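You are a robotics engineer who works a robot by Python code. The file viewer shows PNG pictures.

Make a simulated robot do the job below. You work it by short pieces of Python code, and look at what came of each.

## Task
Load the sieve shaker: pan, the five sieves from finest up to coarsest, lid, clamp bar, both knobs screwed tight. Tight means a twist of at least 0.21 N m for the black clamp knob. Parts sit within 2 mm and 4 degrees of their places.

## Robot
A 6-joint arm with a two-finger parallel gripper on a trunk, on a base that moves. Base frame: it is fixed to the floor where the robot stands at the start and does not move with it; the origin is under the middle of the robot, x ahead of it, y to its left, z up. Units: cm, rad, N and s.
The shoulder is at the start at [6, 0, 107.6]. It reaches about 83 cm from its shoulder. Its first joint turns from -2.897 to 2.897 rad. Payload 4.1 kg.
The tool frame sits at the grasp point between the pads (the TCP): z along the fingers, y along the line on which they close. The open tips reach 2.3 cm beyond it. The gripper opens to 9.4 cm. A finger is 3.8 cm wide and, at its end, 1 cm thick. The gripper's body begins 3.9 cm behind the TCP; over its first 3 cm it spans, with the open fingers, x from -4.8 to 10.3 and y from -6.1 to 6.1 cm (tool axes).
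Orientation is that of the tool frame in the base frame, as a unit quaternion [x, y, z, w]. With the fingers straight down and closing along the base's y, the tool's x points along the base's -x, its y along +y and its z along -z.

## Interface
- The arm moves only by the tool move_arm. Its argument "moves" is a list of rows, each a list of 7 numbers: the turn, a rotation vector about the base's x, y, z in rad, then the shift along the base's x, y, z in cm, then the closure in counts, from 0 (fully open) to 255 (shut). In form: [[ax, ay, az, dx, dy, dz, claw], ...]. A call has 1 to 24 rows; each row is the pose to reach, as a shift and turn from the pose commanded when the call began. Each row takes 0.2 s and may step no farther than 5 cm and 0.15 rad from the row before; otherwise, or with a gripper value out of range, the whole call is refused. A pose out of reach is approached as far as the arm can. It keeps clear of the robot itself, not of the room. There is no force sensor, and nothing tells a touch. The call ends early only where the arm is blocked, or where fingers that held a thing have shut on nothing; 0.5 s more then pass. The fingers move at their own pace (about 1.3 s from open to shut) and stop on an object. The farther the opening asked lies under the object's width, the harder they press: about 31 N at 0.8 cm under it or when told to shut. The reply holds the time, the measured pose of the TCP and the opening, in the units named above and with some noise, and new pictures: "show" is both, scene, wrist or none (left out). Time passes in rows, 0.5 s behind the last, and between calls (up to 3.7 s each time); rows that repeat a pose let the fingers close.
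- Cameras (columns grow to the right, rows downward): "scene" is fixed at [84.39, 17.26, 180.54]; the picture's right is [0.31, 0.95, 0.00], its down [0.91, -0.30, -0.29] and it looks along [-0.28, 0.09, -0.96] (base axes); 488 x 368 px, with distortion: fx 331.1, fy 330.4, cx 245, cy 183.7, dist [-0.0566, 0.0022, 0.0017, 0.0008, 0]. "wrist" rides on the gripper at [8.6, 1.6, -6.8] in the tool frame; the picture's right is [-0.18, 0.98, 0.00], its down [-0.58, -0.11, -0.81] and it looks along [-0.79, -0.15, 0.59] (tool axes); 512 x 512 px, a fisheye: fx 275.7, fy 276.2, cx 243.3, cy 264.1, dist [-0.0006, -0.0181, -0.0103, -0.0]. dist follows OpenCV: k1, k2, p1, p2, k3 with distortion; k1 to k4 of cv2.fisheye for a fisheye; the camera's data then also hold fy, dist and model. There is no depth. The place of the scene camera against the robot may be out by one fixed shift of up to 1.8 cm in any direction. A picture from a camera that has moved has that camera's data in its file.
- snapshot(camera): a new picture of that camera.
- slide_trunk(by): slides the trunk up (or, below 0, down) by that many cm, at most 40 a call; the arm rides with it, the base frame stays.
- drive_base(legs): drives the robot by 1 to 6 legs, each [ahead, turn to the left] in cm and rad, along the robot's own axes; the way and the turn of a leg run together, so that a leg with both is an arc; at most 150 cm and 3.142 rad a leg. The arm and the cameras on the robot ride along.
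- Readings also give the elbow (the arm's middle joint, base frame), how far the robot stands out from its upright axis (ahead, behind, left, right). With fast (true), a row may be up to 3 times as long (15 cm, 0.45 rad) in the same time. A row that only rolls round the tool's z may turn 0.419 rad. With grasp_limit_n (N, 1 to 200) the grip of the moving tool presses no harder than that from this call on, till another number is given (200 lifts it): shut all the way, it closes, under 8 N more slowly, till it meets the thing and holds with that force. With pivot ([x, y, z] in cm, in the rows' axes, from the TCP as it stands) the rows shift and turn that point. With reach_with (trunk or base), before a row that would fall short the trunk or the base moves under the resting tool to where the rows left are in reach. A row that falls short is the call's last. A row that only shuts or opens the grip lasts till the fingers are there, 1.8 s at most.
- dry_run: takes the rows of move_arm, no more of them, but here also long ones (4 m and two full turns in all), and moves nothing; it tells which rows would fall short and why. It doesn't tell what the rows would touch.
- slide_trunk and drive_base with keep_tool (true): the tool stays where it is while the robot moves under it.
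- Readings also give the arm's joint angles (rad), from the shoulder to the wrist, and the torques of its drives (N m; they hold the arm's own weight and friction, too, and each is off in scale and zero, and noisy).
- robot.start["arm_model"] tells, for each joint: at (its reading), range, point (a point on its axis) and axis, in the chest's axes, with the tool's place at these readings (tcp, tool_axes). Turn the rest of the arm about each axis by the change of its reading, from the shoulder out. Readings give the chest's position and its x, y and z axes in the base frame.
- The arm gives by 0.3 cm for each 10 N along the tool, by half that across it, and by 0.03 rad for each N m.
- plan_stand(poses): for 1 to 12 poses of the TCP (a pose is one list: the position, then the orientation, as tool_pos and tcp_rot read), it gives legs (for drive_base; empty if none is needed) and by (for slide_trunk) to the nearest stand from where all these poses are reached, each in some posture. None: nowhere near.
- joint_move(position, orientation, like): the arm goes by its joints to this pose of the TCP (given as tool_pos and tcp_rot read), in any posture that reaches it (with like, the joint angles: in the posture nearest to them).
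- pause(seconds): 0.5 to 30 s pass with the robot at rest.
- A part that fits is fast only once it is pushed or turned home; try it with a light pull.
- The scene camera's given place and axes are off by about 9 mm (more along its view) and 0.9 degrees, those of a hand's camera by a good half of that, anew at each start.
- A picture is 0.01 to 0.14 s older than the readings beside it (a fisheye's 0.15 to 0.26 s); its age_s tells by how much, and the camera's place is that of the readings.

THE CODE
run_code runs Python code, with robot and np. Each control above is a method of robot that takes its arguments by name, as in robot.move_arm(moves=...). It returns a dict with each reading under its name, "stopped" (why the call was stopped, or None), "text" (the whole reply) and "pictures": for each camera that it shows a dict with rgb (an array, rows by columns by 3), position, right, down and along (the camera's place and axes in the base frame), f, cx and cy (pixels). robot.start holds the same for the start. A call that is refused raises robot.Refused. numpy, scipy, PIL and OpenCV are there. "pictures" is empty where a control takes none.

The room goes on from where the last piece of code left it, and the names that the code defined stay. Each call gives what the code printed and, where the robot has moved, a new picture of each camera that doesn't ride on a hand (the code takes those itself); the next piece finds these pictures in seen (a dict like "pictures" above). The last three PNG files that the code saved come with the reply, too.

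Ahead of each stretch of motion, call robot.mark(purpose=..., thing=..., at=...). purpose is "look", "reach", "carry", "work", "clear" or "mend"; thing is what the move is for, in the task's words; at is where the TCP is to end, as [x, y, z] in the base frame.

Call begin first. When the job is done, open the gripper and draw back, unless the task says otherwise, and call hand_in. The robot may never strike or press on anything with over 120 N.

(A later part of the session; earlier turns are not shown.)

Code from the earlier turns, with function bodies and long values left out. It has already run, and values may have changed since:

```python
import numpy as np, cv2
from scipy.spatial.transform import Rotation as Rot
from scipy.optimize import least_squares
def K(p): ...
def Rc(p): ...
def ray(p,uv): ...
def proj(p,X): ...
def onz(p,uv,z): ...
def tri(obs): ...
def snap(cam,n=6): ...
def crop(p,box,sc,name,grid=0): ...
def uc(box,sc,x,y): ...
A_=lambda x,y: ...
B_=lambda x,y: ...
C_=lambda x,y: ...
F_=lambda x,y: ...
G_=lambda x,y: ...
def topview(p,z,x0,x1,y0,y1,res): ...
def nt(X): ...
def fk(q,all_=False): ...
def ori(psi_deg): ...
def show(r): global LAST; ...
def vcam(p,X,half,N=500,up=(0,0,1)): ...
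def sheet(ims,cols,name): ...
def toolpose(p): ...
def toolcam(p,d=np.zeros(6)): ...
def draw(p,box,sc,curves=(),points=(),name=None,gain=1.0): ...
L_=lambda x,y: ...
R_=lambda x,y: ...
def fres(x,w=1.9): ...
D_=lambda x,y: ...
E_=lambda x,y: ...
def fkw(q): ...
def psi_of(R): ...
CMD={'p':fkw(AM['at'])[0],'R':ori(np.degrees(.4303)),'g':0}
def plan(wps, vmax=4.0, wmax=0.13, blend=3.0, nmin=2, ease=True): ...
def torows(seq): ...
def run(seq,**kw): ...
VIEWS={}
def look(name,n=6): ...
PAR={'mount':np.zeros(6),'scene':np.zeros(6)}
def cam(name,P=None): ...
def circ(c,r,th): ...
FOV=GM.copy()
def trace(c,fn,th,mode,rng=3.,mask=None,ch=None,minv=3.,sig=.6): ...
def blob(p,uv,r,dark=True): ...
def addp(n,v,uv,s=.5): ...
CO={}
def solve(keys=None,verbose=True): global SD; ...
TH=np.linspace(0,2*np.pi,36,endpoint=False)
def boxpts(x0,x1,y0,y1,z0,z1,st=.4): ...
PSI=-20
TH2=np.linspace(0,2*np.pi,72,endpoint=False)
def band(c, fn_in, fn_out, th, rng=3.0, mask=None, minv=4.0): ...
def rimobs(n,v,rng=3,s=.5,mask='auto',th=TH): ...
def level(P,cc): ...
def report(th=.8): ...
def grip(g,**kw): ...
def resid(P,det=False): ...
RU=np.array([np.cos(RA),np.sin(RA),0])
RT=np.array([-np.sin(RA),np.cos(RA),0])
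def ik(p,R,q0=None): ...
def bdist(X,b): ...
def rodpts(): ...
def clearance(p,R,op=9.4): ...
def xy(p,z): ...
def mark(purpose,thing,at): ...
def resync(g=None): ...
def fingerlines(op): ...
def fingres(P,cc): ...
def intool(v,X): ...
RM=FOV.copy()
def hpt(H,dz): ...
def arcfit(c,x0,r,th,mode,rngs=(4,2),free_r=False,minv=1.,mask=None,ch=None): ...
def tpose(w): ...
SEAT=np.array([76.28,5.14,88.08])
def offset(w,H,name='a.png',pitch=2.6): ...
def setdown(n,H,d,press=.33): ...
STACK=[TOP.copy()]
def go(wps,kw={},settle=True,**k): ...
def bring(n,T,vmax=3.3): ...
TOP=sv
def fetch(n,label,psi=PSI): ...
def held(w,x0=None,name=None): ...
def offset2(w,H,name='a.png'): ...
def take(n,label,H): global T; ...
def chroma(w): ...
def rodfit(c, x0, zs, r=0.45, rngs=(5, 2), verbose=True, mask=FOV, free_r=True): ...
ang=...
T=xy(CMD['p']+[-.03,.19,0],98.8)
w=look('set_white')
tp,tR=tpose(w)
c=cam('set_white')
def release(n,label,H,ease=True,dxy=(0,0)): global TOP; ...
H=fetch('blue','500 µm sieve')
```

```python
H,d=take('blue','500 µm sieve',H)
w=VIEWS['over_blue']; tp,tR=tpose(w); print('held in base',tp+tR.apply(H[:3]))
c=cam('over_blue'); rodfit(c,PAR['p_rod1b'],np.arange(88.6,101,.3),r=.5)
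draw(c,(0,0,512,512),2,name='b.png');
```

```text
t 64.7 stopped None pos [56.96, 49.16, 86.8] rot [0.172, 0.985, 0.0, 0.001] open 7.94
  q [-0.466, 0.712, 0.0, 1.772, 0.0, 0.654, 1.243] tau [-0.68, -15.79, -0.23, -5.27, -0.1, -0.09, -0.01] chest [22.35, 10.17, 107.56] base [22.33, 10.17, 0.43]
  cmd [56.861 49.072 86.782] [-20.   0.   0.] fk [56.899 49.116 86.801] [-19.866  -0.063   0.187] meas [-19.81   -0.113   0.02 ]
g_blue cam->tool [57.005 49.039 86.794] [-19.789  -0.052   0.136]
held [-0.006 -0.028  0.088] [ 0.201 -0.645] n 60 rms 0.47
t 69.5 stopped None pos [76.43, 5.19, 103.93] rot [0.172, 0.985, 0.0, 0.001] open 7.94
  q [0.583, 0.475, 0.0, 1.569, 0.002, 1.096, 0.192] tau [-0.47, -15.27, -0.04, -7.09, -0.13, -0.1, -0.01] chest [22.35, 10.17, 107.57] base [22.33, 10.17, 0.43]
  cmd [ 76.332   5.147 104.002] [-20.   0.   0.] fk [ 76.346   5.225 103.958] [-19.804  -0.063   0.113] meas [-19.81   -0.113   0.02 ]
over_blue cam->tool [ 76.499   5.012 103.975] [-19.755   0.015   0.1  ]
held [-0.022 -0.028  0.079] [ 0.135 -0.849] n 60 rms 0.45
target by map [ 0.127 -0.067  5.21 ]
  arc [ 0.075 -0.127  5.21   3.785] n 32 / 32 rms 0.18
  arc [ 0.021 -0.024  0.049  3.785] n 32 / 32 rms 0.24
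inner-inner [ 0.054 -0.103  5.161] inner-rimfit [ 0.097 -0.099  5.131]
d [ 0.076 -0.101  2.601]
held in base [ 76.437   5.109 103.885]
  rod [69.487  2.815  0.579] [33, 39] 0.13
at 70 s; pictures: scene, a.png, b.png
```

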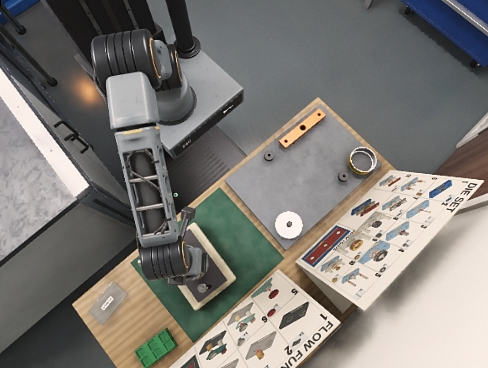

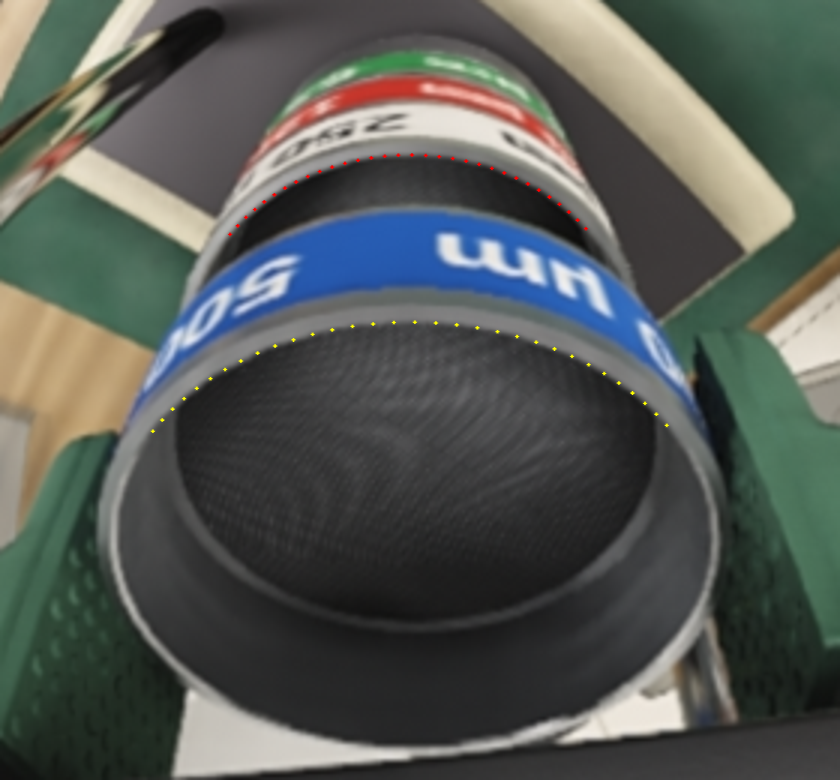

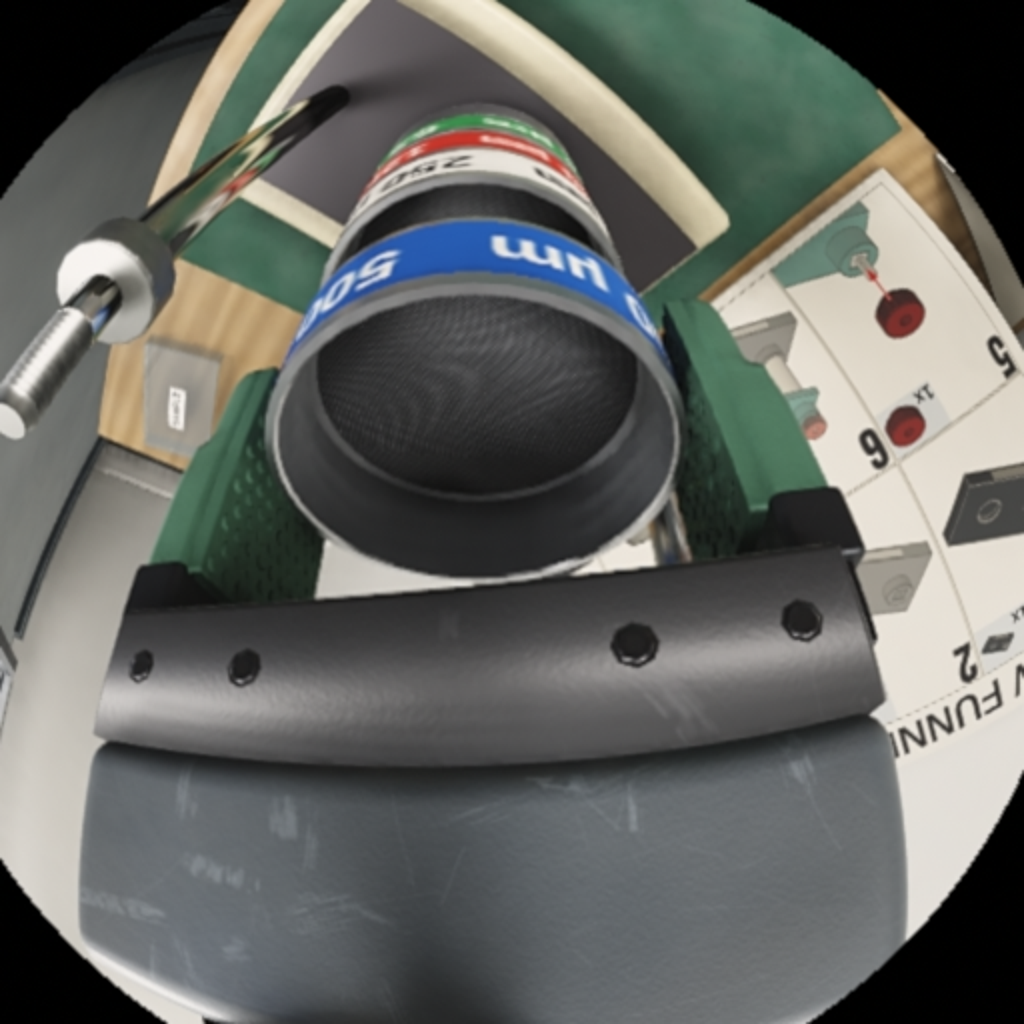

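```python
H=setdown('blue',H,[.10,-.035,2.62],press=.26)
```

```text
expected z 101.38206090279432
t 71.2 stopped None pos [76.08, 5.09, 101.4] rot [0.171, 0.985, 0.001, 0.002] open 7.94
  q [0.585, 0.504, 0.0, 1.606, 0.003, 1.03, 0.188] tau [-0.12, -13.37, -0.16, -5.12, 0.04, -0.34, -0.1] chest [22.32, 10.16, 107.58] base [22.33, 10.17, 0.43]
  cmd [ 76.226   5.149 101.122] [-20.   0.   0.] fk [ 76.215   5.16  101.38 ] [-19.725  -0.054   0.158] meas [-19.698  -0.206   0.152]
set_blue cam->tool [ 76.306   5.07  101.244] [-19.788  -0.056   0.146]
held [-0.023 -0.027  0.08 ] [ 0.155 -0.858] n 60 rms 0.41
tool [ 76.2     5.107 101.351] rim in base [ 76.213   5.073 101.271] pitch 2.516823320241471
at 71 s; pictures: scene, a.png
```

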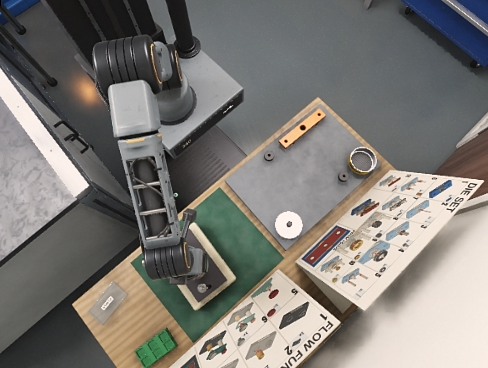

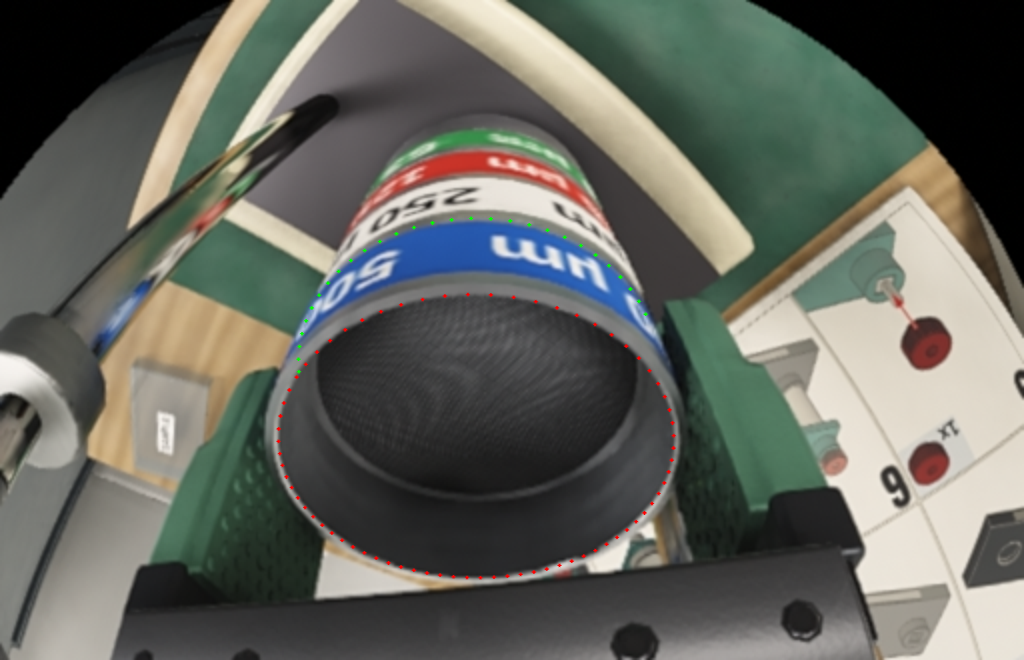

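```python
print(ik(PAR['c_yellow'],ori(PSI)))
release('blue','500 µm sieve',H,dxy=(.05,.02))
PAR['c_yellow'][2]-=.05
H=fetch('yellow','1000 µm sieve')
```

```text
(array([-0.527,  1.139,  0.   ,  0.934,  0.   ,  1.068,  1.306]), np.float64(8.526512829121202e-14))
t 72.1 stopped None pos [76.08, 5.09, 101.39] rot [0.171, 0.985, 0.001, 0.002] open 9.42
  q [0.586, 0.504, 0.0, 1.607, 0.003, 1.028, 0.188] tau [-0.49, -15.34, -0.4, -6.86, 0.0, -0.1, -0.01] chest [22.35, 10.16, 107.56] base [22.33, 10.17, 0.43]
  cmd [ 76.276   5.169 101.351] [-20.   0.   0.] fk [ 76.211   5.111 101.349] [-19.783  -0.111   0.169] meas [-19.698  -0.206   0.152]
rel_blue cam->tool [ 76.306   5.07  101.224] [-19.786  -0.055   0.143]
held [-0.018 -0.02   0.053] [ 0.128 -0.909] n 60 rms 0.44
TOP [ 76.209   5.065 101.313] pitch 2.5588065884044653
t 77.2 stopped None pos [62.84, 62.64, 86.63] rot [0.171, 0.985, 0.001, 0.002] open 9.42
  q [-0.529, 1.134, 0.0, 0.941, 0.0, 1.063, 1.306] tau [-0.29, -21.23, 0.0, -6.56, -0.04, -0.17, -0.01] chest [22.34, 10.17, 107.57] base [22.33, 10.17, 0.43]
  cmd [62.985 62.648 86.738] [-20.   0.   0.] fk [62.856 62.724 86.804] [-19.866  -0.054   0.19 ] meas [-19.698  -0.206   0.152]
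pre_yellow cam->tool [62.904 62.652 86.804] [-19.733   0.009   0.168]
held [-0.094 -0.162 -0.001] [ 0.513 -0.724] n 55 rms 0.49
rim in base [62.9   62.488 86.757]
at 77 s; pictures: scene, b.png, a.png
```

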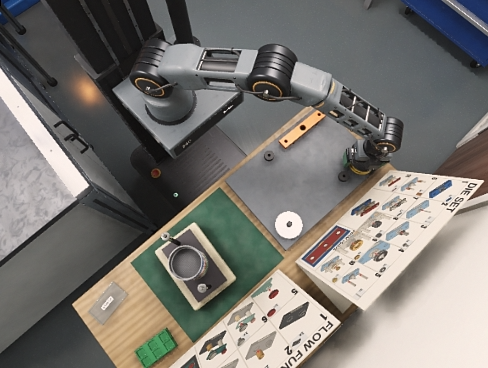

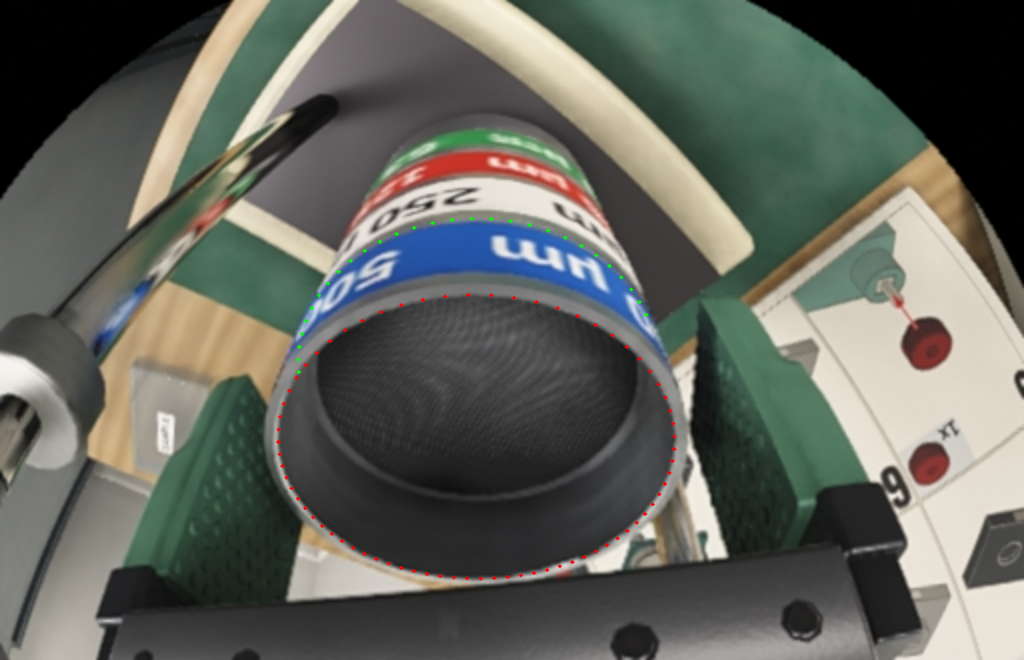

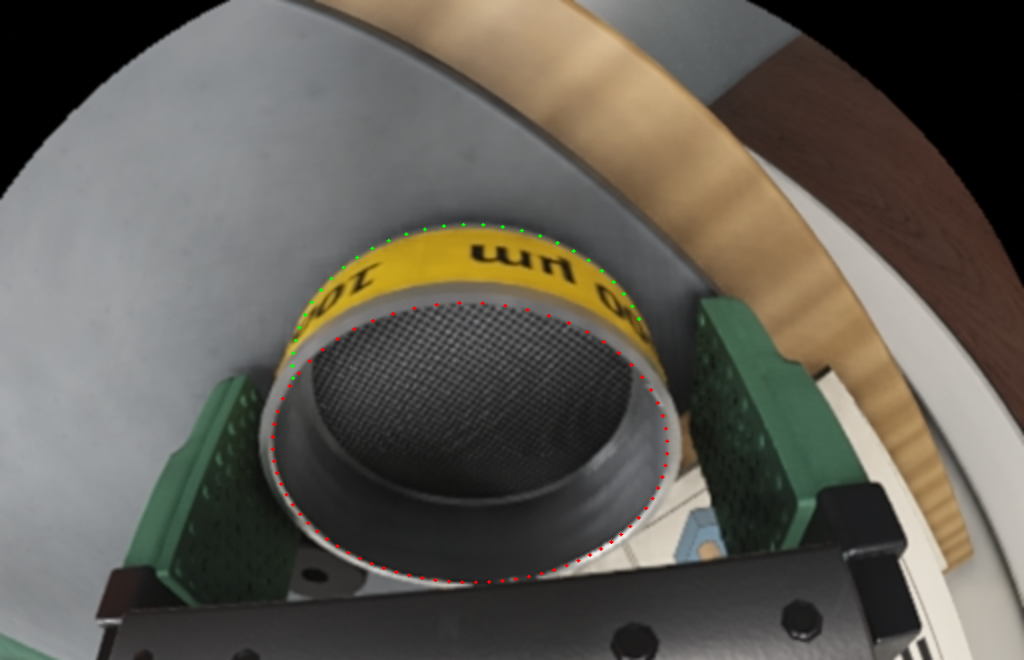

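```python
H,d=take('yellow','1000 µm sieve',H)
w=VIEWS['over_yellow']; tp,tR=tpose(w); print('held in base',tp+tR.apply(H[:3]))
c=cam('over_yellow'); rodfit(c,PAR['p_rod1b'],np.arange(88.6,101,.3),r=.5)
draw(c,(0,0,512,330),3,name='b.png');
```

```text
t 78.4 stopped None pos [62.82, 62.6, 86.63] rot [0.171, 0.985, 0.001, 0.002] open 7.96
  q [-0.529, 1.133, 0.0, 0.946, 0.0, 1.059, 1.306] tau [-0.62, -20.64, -0.4, -6.97, 0.03, -0.09, -0.05] chest [22.34, 10.17, 107.56] base [22.33, 10.17, 0.43]
  cmd [62.985 62.648 86.738] [-20.   0.   0.] fk [62.82  62.673 86.708] [-19.866  -0.054   0.19 ] meas [-19.698  -0.206   0.152]
g_yellow cam->tool [62.875 62.604 86.804] [-19.717   0.008   0.16 ]
held [-0.147 -0.03   0.054] [ 0.156 -0.605] n 56 rms 0.51
t 83.4 stopped None pos [76.17, 4.98, 106.62] rot [0.171, 0.985, 0.001, 0.002] open 7.96
  q [0.588, 0.443, 0.0, 1.534, 0.002, 1.162, 0.187] tau [-0.62, -15.86, 0.0, -6.93, -0.12, -0.04, -0.05] chest [22.35, 10.16, 107.56] base [22.33, 10.17, 0.43]
  cmd [ 76.122   5.134 106.527] [-20.   0.   0.] fk [ 76.225   4.996 106.65 ] [-19.797  -0.119   0.127] meas [-19.698  -0.206   0.152]
over_yellow cam->tool [ 76.408   4.849 106.599] [-19.73    0.047   0.123]
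held [-0.162 -0.025  0.05 ] [ 0.103 -0.705] n 58 rms 0.45
target by map [0.102 0.084 5.32 ]
  arc [ 0.002 -0.032  5.32   3.785] n 32 / 32 rms 0.15
  arc [-0.124 -0.025  0.02   3.785] n 31 / 32 rms 0.21
inner-inner [ 0.126 -0.007  5.3  ] inner-rimfit [ 0.164 -0.007  5.27 ]
d [ 0.145 -0.007  2.74 ]
held in base [ 76.412   4.864 106.583]
  rod [69.456  2.816  0.573] [29, 36] 0.09
at 83 s; pictures: scene, a.png, b.png
```

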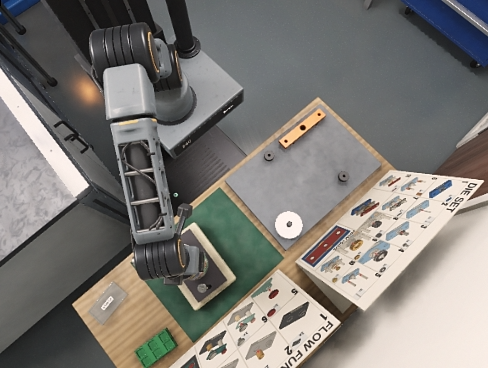

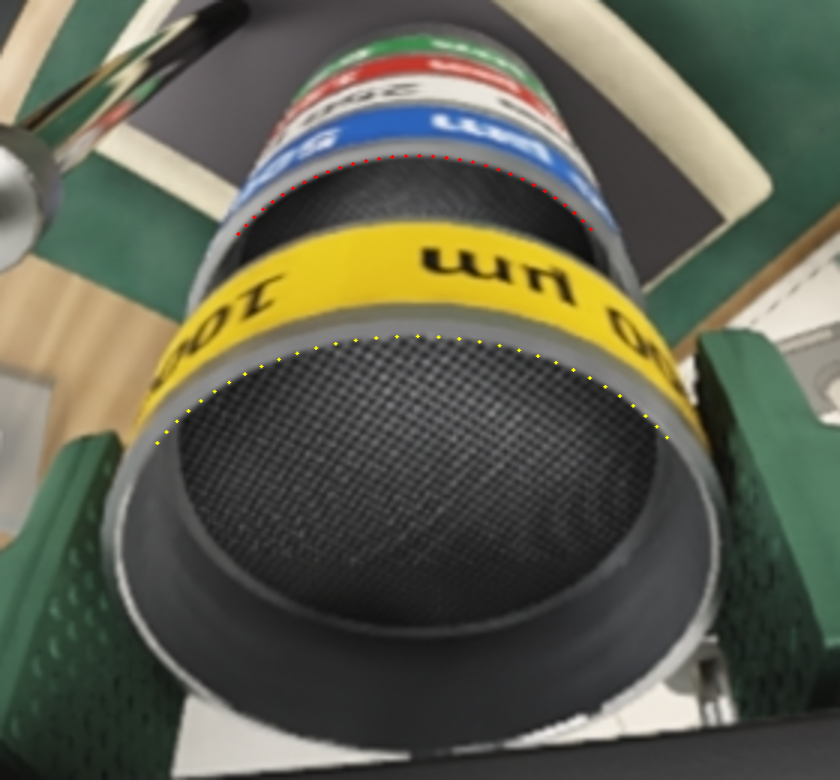

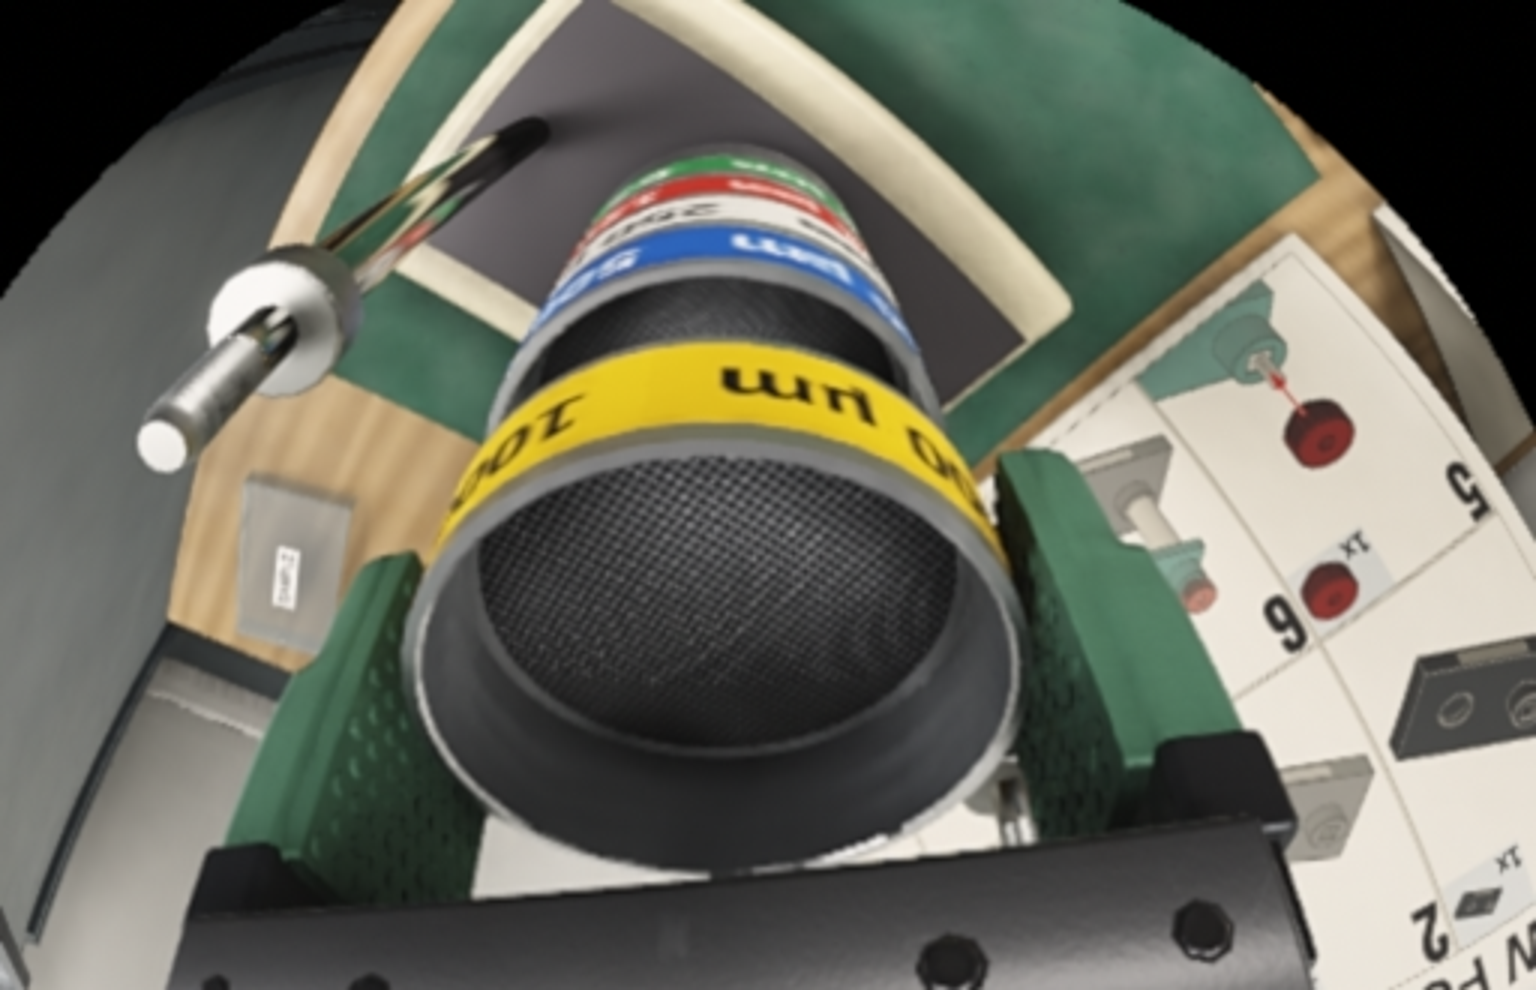

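```python
dd=ori(PSI).inv().apply(np.array([76.10,5.195,0])-xy(CMD['p'],0))
H=setdown('yellow',H,[dd[0],dd[1],2.62],press=.26)
```

```text
expected z 103.90668992083192
t 85.1 stopped None pos [76.0, 5.17, 103.84] rot [0.171, 0.985, 0.001, 0.002] open 7.96
  q [0.583, 0.468, 0.0, 1.581, 0.003, 1.089, 0.192] tau [-0.33, -12.9, -0.02, -5.27, 0.03, -0.21, -0.06] chest [22.31, 10.16, 107.58] base [22.33, 10.17, 0.43]
  cmd [ 76.1     5.195 103.647] [-20.   0.   0.] fk [ 76.142   5.272 103.922] [-19.831  -0.165   0.185] meas [-19.698  -0.206   0.152]
set_yellow cam->tool [ 76.265   5.068 104.025] [-19.732  -0.119   0.087]
held [-0.161 -0.026  0.051] [ 0.145 -0.688] n 58 rms 0.45
tool [ 76.136   5.17  103.939] rim in base [ 76.279   5.091 103.889] pitch 2.5753676867302744
at 85 s; pictures: scene, a.png
```

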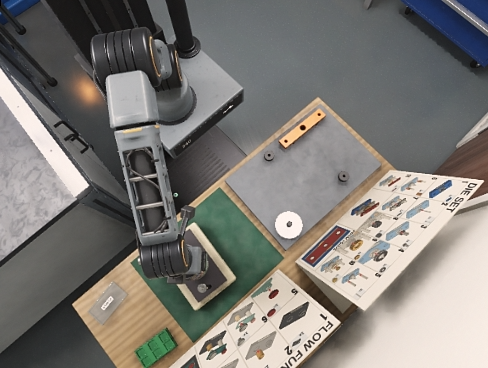

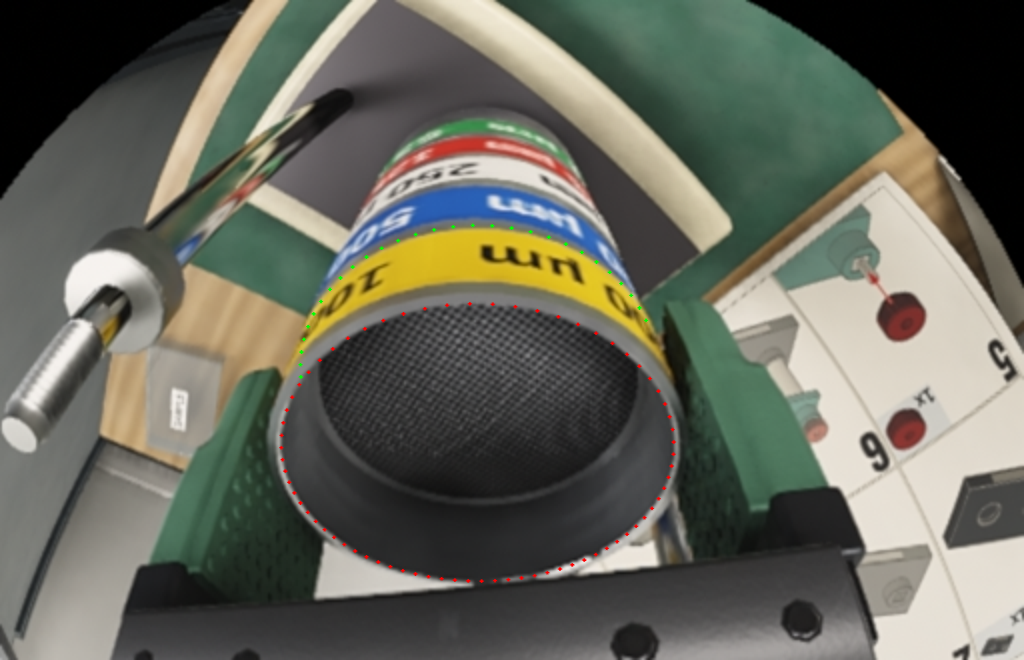

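```python
release('yellow','1000 µm sieve',H)
PAR['c_lid']=np.array([73.95,34.25,84.3]); PAR['r_lid']=np.array([4.0])
for it in range(3):
    for v in ['W1','W2','S0']:
        CO[('lid','r_lid',v)]=(trace(cam(v),lambda t:circ(PAR['c_lid'],PAR['r_lid'][0],t),TH,1,[4,2.5,1.5][it],minv=4),.5 if v!='S0' else 1.2)
    solve(['c_lid','r_lid'],it==2)
print(PAR['p_lidk'],PAR['p_knob1'],PAR['p_knob2'])
ims=[]
for v in ['W0','W1','W2']:
    c=cam(v); u=proj(c,PAR['c_lid'])[0].astype(int); b=(u[0]-36,u[1]-36,u[0]+36,u[1]+36)
    ims.append(draw(c,b,8,[(proj(c,circ(PAR['c_lid'],PAR['r_lid'][0],TH)),(255,0,0)),(proj(c,circ(PAR['c_lid'],.7,TH[::2])),(0,255,0)),(proj(c,circ(xy(PAR['c_lid'],86.3),.7,TH[::2])),(255,255,0))]))
sheet(ims,3,'a.png')
```

```text
t 86.0 stopped None pos [76.0, 5.18, 103.82] rot [0.171, 0.985, 0.001, 0.002] open 9.39
  q [0.583, 0.466, 0.0, 1.583, 0.003, 1.089, 0.192] tau [-0.27, -15.11, -0.18, -6.62, -0.02, -0.09, -0.05] chest [22.35, 10.16, 107.56] base [22.33, 10.17, 0.43]
  cmd [ 76.1     5.195 103.939] [-20.   0.   0.] fk [ 76.09    5.28  103.957] [-19.831  -0.165   0.185] meas [-19.698  -0.206   0.152]
rel_yellow cam->tool [ 76.263   5.079 104.002] [-19.73   -0.098   0.084]
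held [-0.157 -0.007  0.023] [ 0.124 -0.572] n 58 rms 0.52
TOP [ 76.263   5.12  103.948] pitch 2.6351236740776898
rms 0.5584570945244723
c_lid [74.024 34.237 84.464] +- [0.026 0.013 0.03 ]
r_lid [4.039] +- [0.01]
[74.    34.263 86.19 ] [51.937 36.179 85.165] [65.662 55.431 85.173]
at 86 s; pictures: scene, b.png, a.png
```

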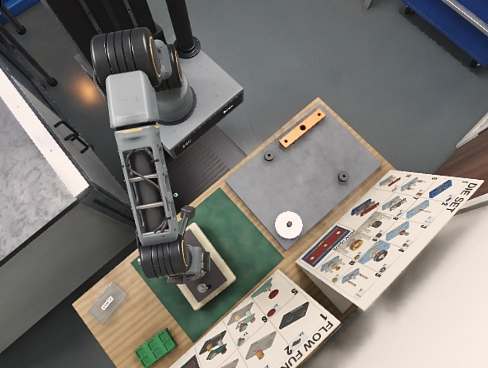

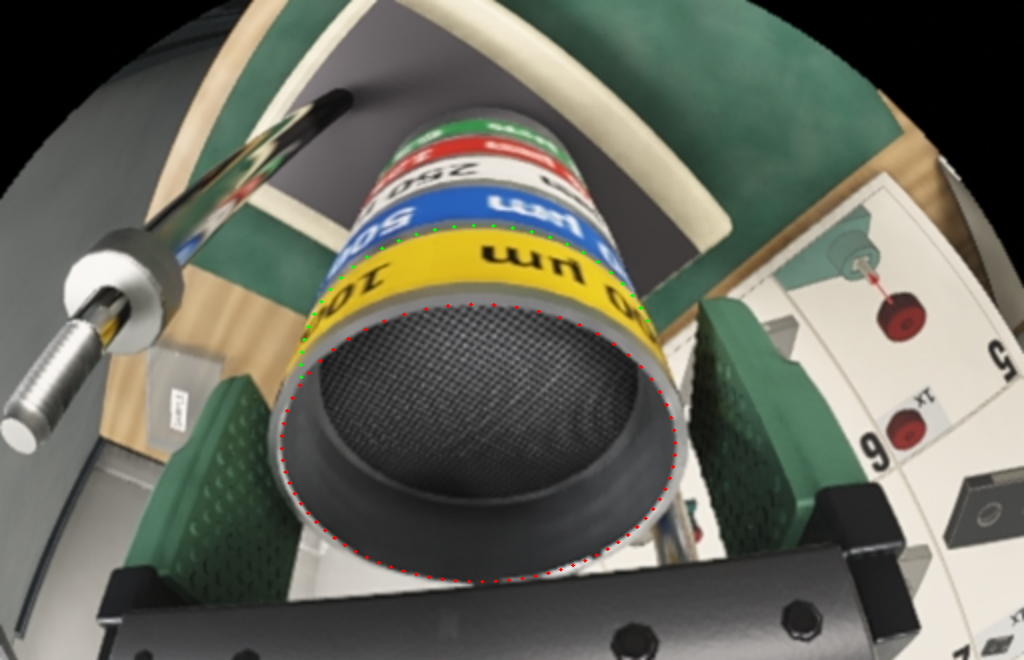

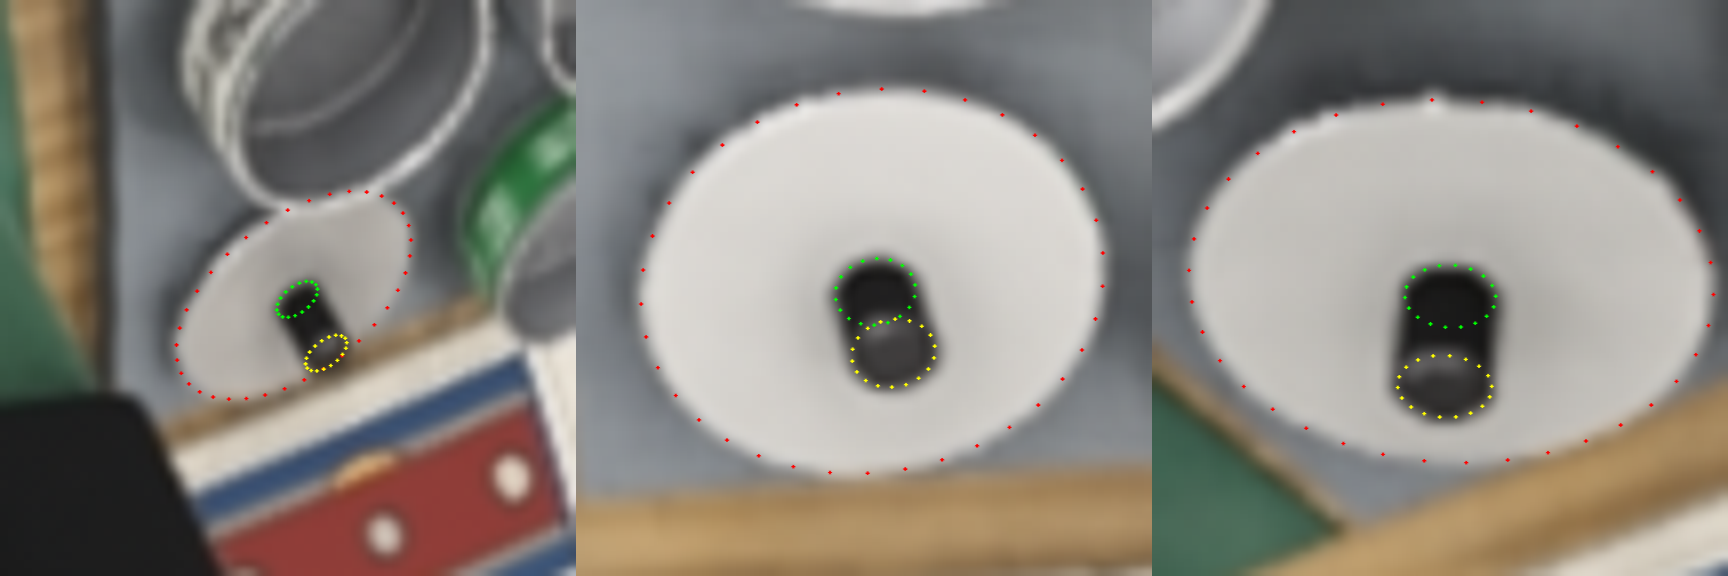

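```python
c=PAR['c_lid']+[-.04,-.03,0]; z0=CMD['p'][2]+4.2; mark('reach','lid',xy(c,86.95))
go([(xy(CMD['p'],z0),ori(PSI),0),(xy(SEAT+9*RT+.5*RU,z0+.5),ori(PSI),40),(xy(c,92),ori(PSI),146),(xy(c,86.95),ori(PSI),146)],vmax=3.4,blend=1.8)
def lidfit(w,x0,name=None):
    c=toolcam(w,PAR['mount']); x=np.array(x0,float); op=w['read']['opening']
    m=RM.copy()
    for s in(-1,1):
        ys=sorted([s*(op/2-.1),s*(op/2+1.6)]); hull=cv2.convexHull(proj(c,boxpts(-2,2.05,ys[0],ys[1],-4,2.45)).astype(np.int32)); cv2.fillPoly(m,[hull],0)
    fn=lambda x,r,t,dz=0: x[:3]+Rot.from_rotvec([x[3],x[4],0]).apply(circ([0,0,dz],r,t))
    for rng in(6,3,1.8):
        a=trace(c,lambda t:fn(x,4.01,t),TH2,-1,rng,m,minv=3)
        s=least_squares(lambda y:np.r_[((proj(c,fn(y,4.01,a[:,0]))-a[:,1:3])*a[:,3:5]).sum(1)/.4,y[3]/.01,y[4]/.05],x,loss='soft_l1'); x=s.x
    print('lid',x[:3],np.degrees(x[3:]),'n',len(a),'rms',round(float(np.sqrt(np.mean(s.fun**2)))*.4,2))
    if name: draw(c,(0,0,512,330),3,[(proj(c,fn(x,4.01,TH2)),(255,0,0))],name=name)
    return x
w=look('pre_lid'); H=lidfit(w,[0,0,2.5,0,0],'a.png')
```

```text
t 89.5 stopped None pos [73.91, 34.38, 86.94] rot [0.173, 0.985, 0.0, 0.0] open 4.01
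  q [-0.007, 0.81, 0.0, 1.569, 0.0, 0.761, 0.787] tau [-0.71, -17.27, 0.24, -5.37, 0.02, -0.21, -0.01] chest [22.35, 10.16, 107.57] base [22.33, 10.17, 0.43]
  cmd [73.984 34.207 86.95 ] [-20.   0.   0.] fk [73.98  34.281 87.028] [-20.037  -0.059   0.059] meas [-19.923   0.      0.   ]
pre_lid cam->tool [74.147 34.263 86.984] [-19.887   0.023   0.082]
lid [ 0.049 -0.037  2.437] [ 0.041 -0.057] n 35 rms 0.2
at 90 s; pictures: scene, a.png
```

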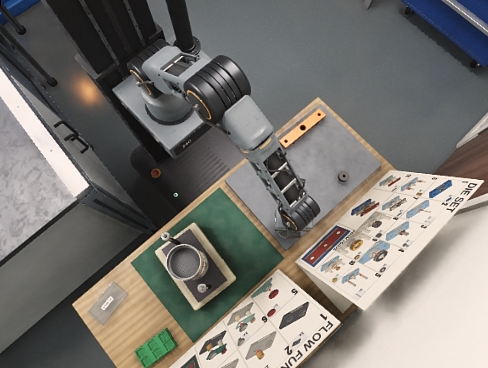

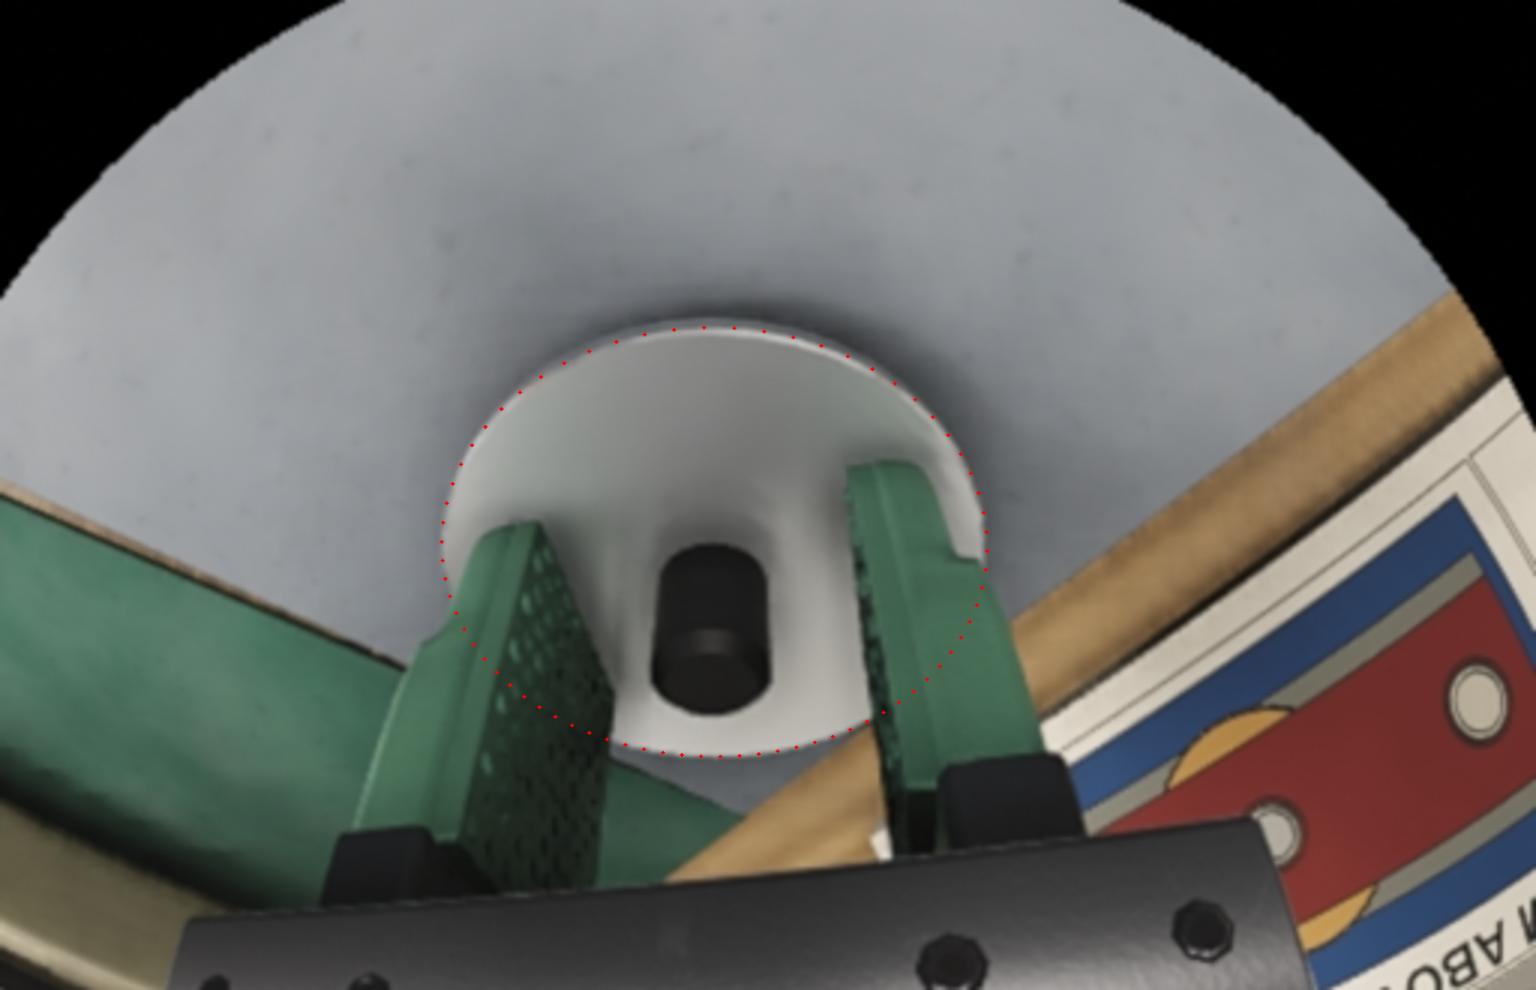

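```python
grip(255); w=look('g_lid',3); H=lidfit(w,H)
TOP[2]=103.92
T=TOP-ori(PSI).apply(H[:3]+[0,0,.38])+[0,.02,0]; mark('carry','lid',T)
go([(CMD['p']+[0,0,1.5],ori(PSI),255)],vmax=1.0,settle=False)
w=look('l_lid',3); H2=lidfit(w,H)
assert np.abs(H2[:3]-H[:3]).max()<.08 and abs(H2[4]-H[4])<.02
w=bring('lid',T,2.9); H=lidfit(w,H2,'a.png')
c=toolcam(w,PAR['mount']); tp,tR=tpose(w); st=tR.inv().apply(TOP-tp); print('target by map',st,'lid in base',tp+tR.apply(H[:3]))
i=arcfit(c,st,3.785,np.radians(np.arange(-36,58,3.)),1,rngs=(3,1.5)); print(i[:3]-H[:3])
```

```text
t 90.7 stopped None pos [73.91, 34.41, 86.91] rot [0.173, 0.985, 0.0, 0.0] open 1.49
  q [-0.009, 0.812, 0.0, 1.569, 0.0, 0.761, 0.787] tau [-0.25, -17.87, 0.01, -5.11, -0.08, -0.22, -0.02] chest [22.35, 10.17, 107.56] base [22.33, 10.17, 0.43]
  cmd [73.984 34.207 86.95 ] [-20.   0.   0.] fk [73.9   34.356 86.926] [-19.923   0.022  -0.022] meas [-19.923   0.      0.   ]
g_lid cam->tool [74.137 34.283 86.964] [-19.884   0.026   0.081]
lid [-0.021 -0.017  2.47 ] [ 0.063 -0.581] n 46 rms 0.27
t 91.8 stopped None pos [73.79, 34.08, 88.47] rot [0.173, 0.985, 0.0, 0.0] open 1.49
  q [-0.005, 0.778, 0.0, 1.576, 0.0, 0.787, 0.785] tau [0.1, -17.59, -0.14, -5.76, 0.04, -0.04, -0.06] chest [22.35, 10.17, 107.56] base [22.33, 10.17, 0.43]
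  cmd [73.984 34.207 88.45 ] [-20.   0.   0.] fk [73.936 34.148 88.476] [-20.037  -0.018   0.018] meas [-19.923   0.      0.   ]
l_lid cam->tool [74.044 34.067 88.484] [-19.867   0.037   0.003]
lid [-0.029 -0.023  2.485] [ 0.079 -0.863] n 46 rms 0.32
t 95.6 stopped None pos [76.15, 5.1, 109.3] rot [0.173, 0.985, 0.0, 0.0] open 1.49
  q [0.585, 0.417, 0.0, 1.487, 0.0, 1.236, 0.194] tau [-0.62, -15.47, -0.04, -7.08, 0.03, 0.03, -0.03] chest [22.36, 10.15, 107.56] base [22.33, 10.17, 0.43]
  cmd [ 76.249   5.163 109.37 ] [-20.   0.   0.] fk [ 76.169   5.121 109.462] [-19.981  -0.082   0.013] meas [-19.923   0.      0.   ]
over_lid cam->tool [ 76.262   5.038 109.367] [-19.961   0.08    0.013]
lid [ 0.013 -0.003  2.435] [0.256 0.063] n 38 rms 0.69
target by map [-0.055  0.055  5.466] lid in base [ 76.18    5.088 106.952]
  arc [0.008 0.096 5.466 3.785] n 32 / 32 rms 0.18
[-0.004  0.1    3.032]
at 96 s; pictures: scene, a.png
```

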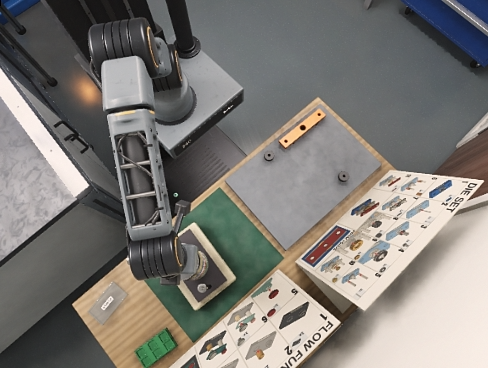

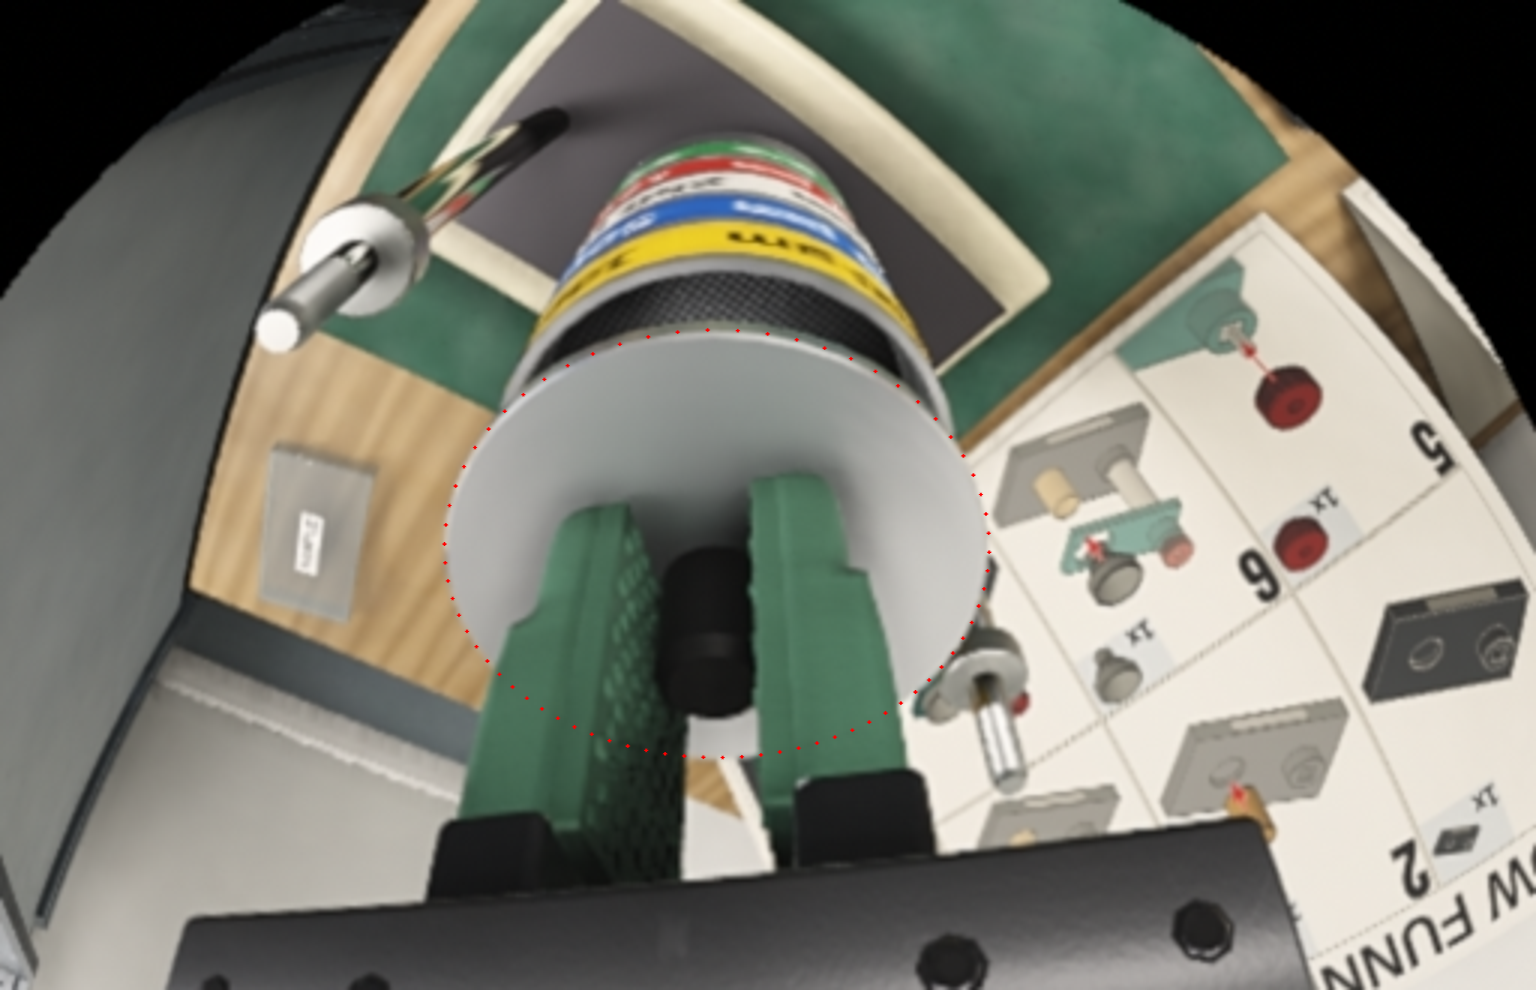

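```python
T=np.array([76.26,5.19,106.77])
go([(xy(T,108.1),ori(PSI),255),(xy(T,106.4),ori(PSI),255)],vmax=.65,blend=.4)
w=look('set_lid'); H=lidfit(w,H2,'a.png'); tp,tR=tpose(w); print(tp,'lid in base',tp+tR.apply(H[:3]))
```

```text
t 97.3 stopped None pos [76.29, 5.29, 106.68] rot [0.173, 0.985, 0.0, 0.0] open 1.49
  q [0.583, 0.443, 0.0, 1.531, 0.0, 1.168, 0.197] tau [-0.51, -12.1, -0.22, -4.83, -0.01, -0.02, -0.03] chest [22.32, 10.16, 107.58] base [22.33, 10.17, 0.43]
  cmd [ 76.26   5.19 106.4 ] [-20.   0.   0.] fk [ 76.234   5.21  106.747] [-20.038   0.03   -0.009] meas [-19.923   0.      0.   ]
set_lid cam->tool [ 76.383   5.107 106.844] [-19.941   0.023   0.091]
lid [ 0.02  -0.011  2.426] [-0.36   0.559] n 35 rms 0.44
[ 76.303   5.202 106.767] lid in base [ 76.28    5.201 104.341]
at 97 s; pictures: scene, a.png
```

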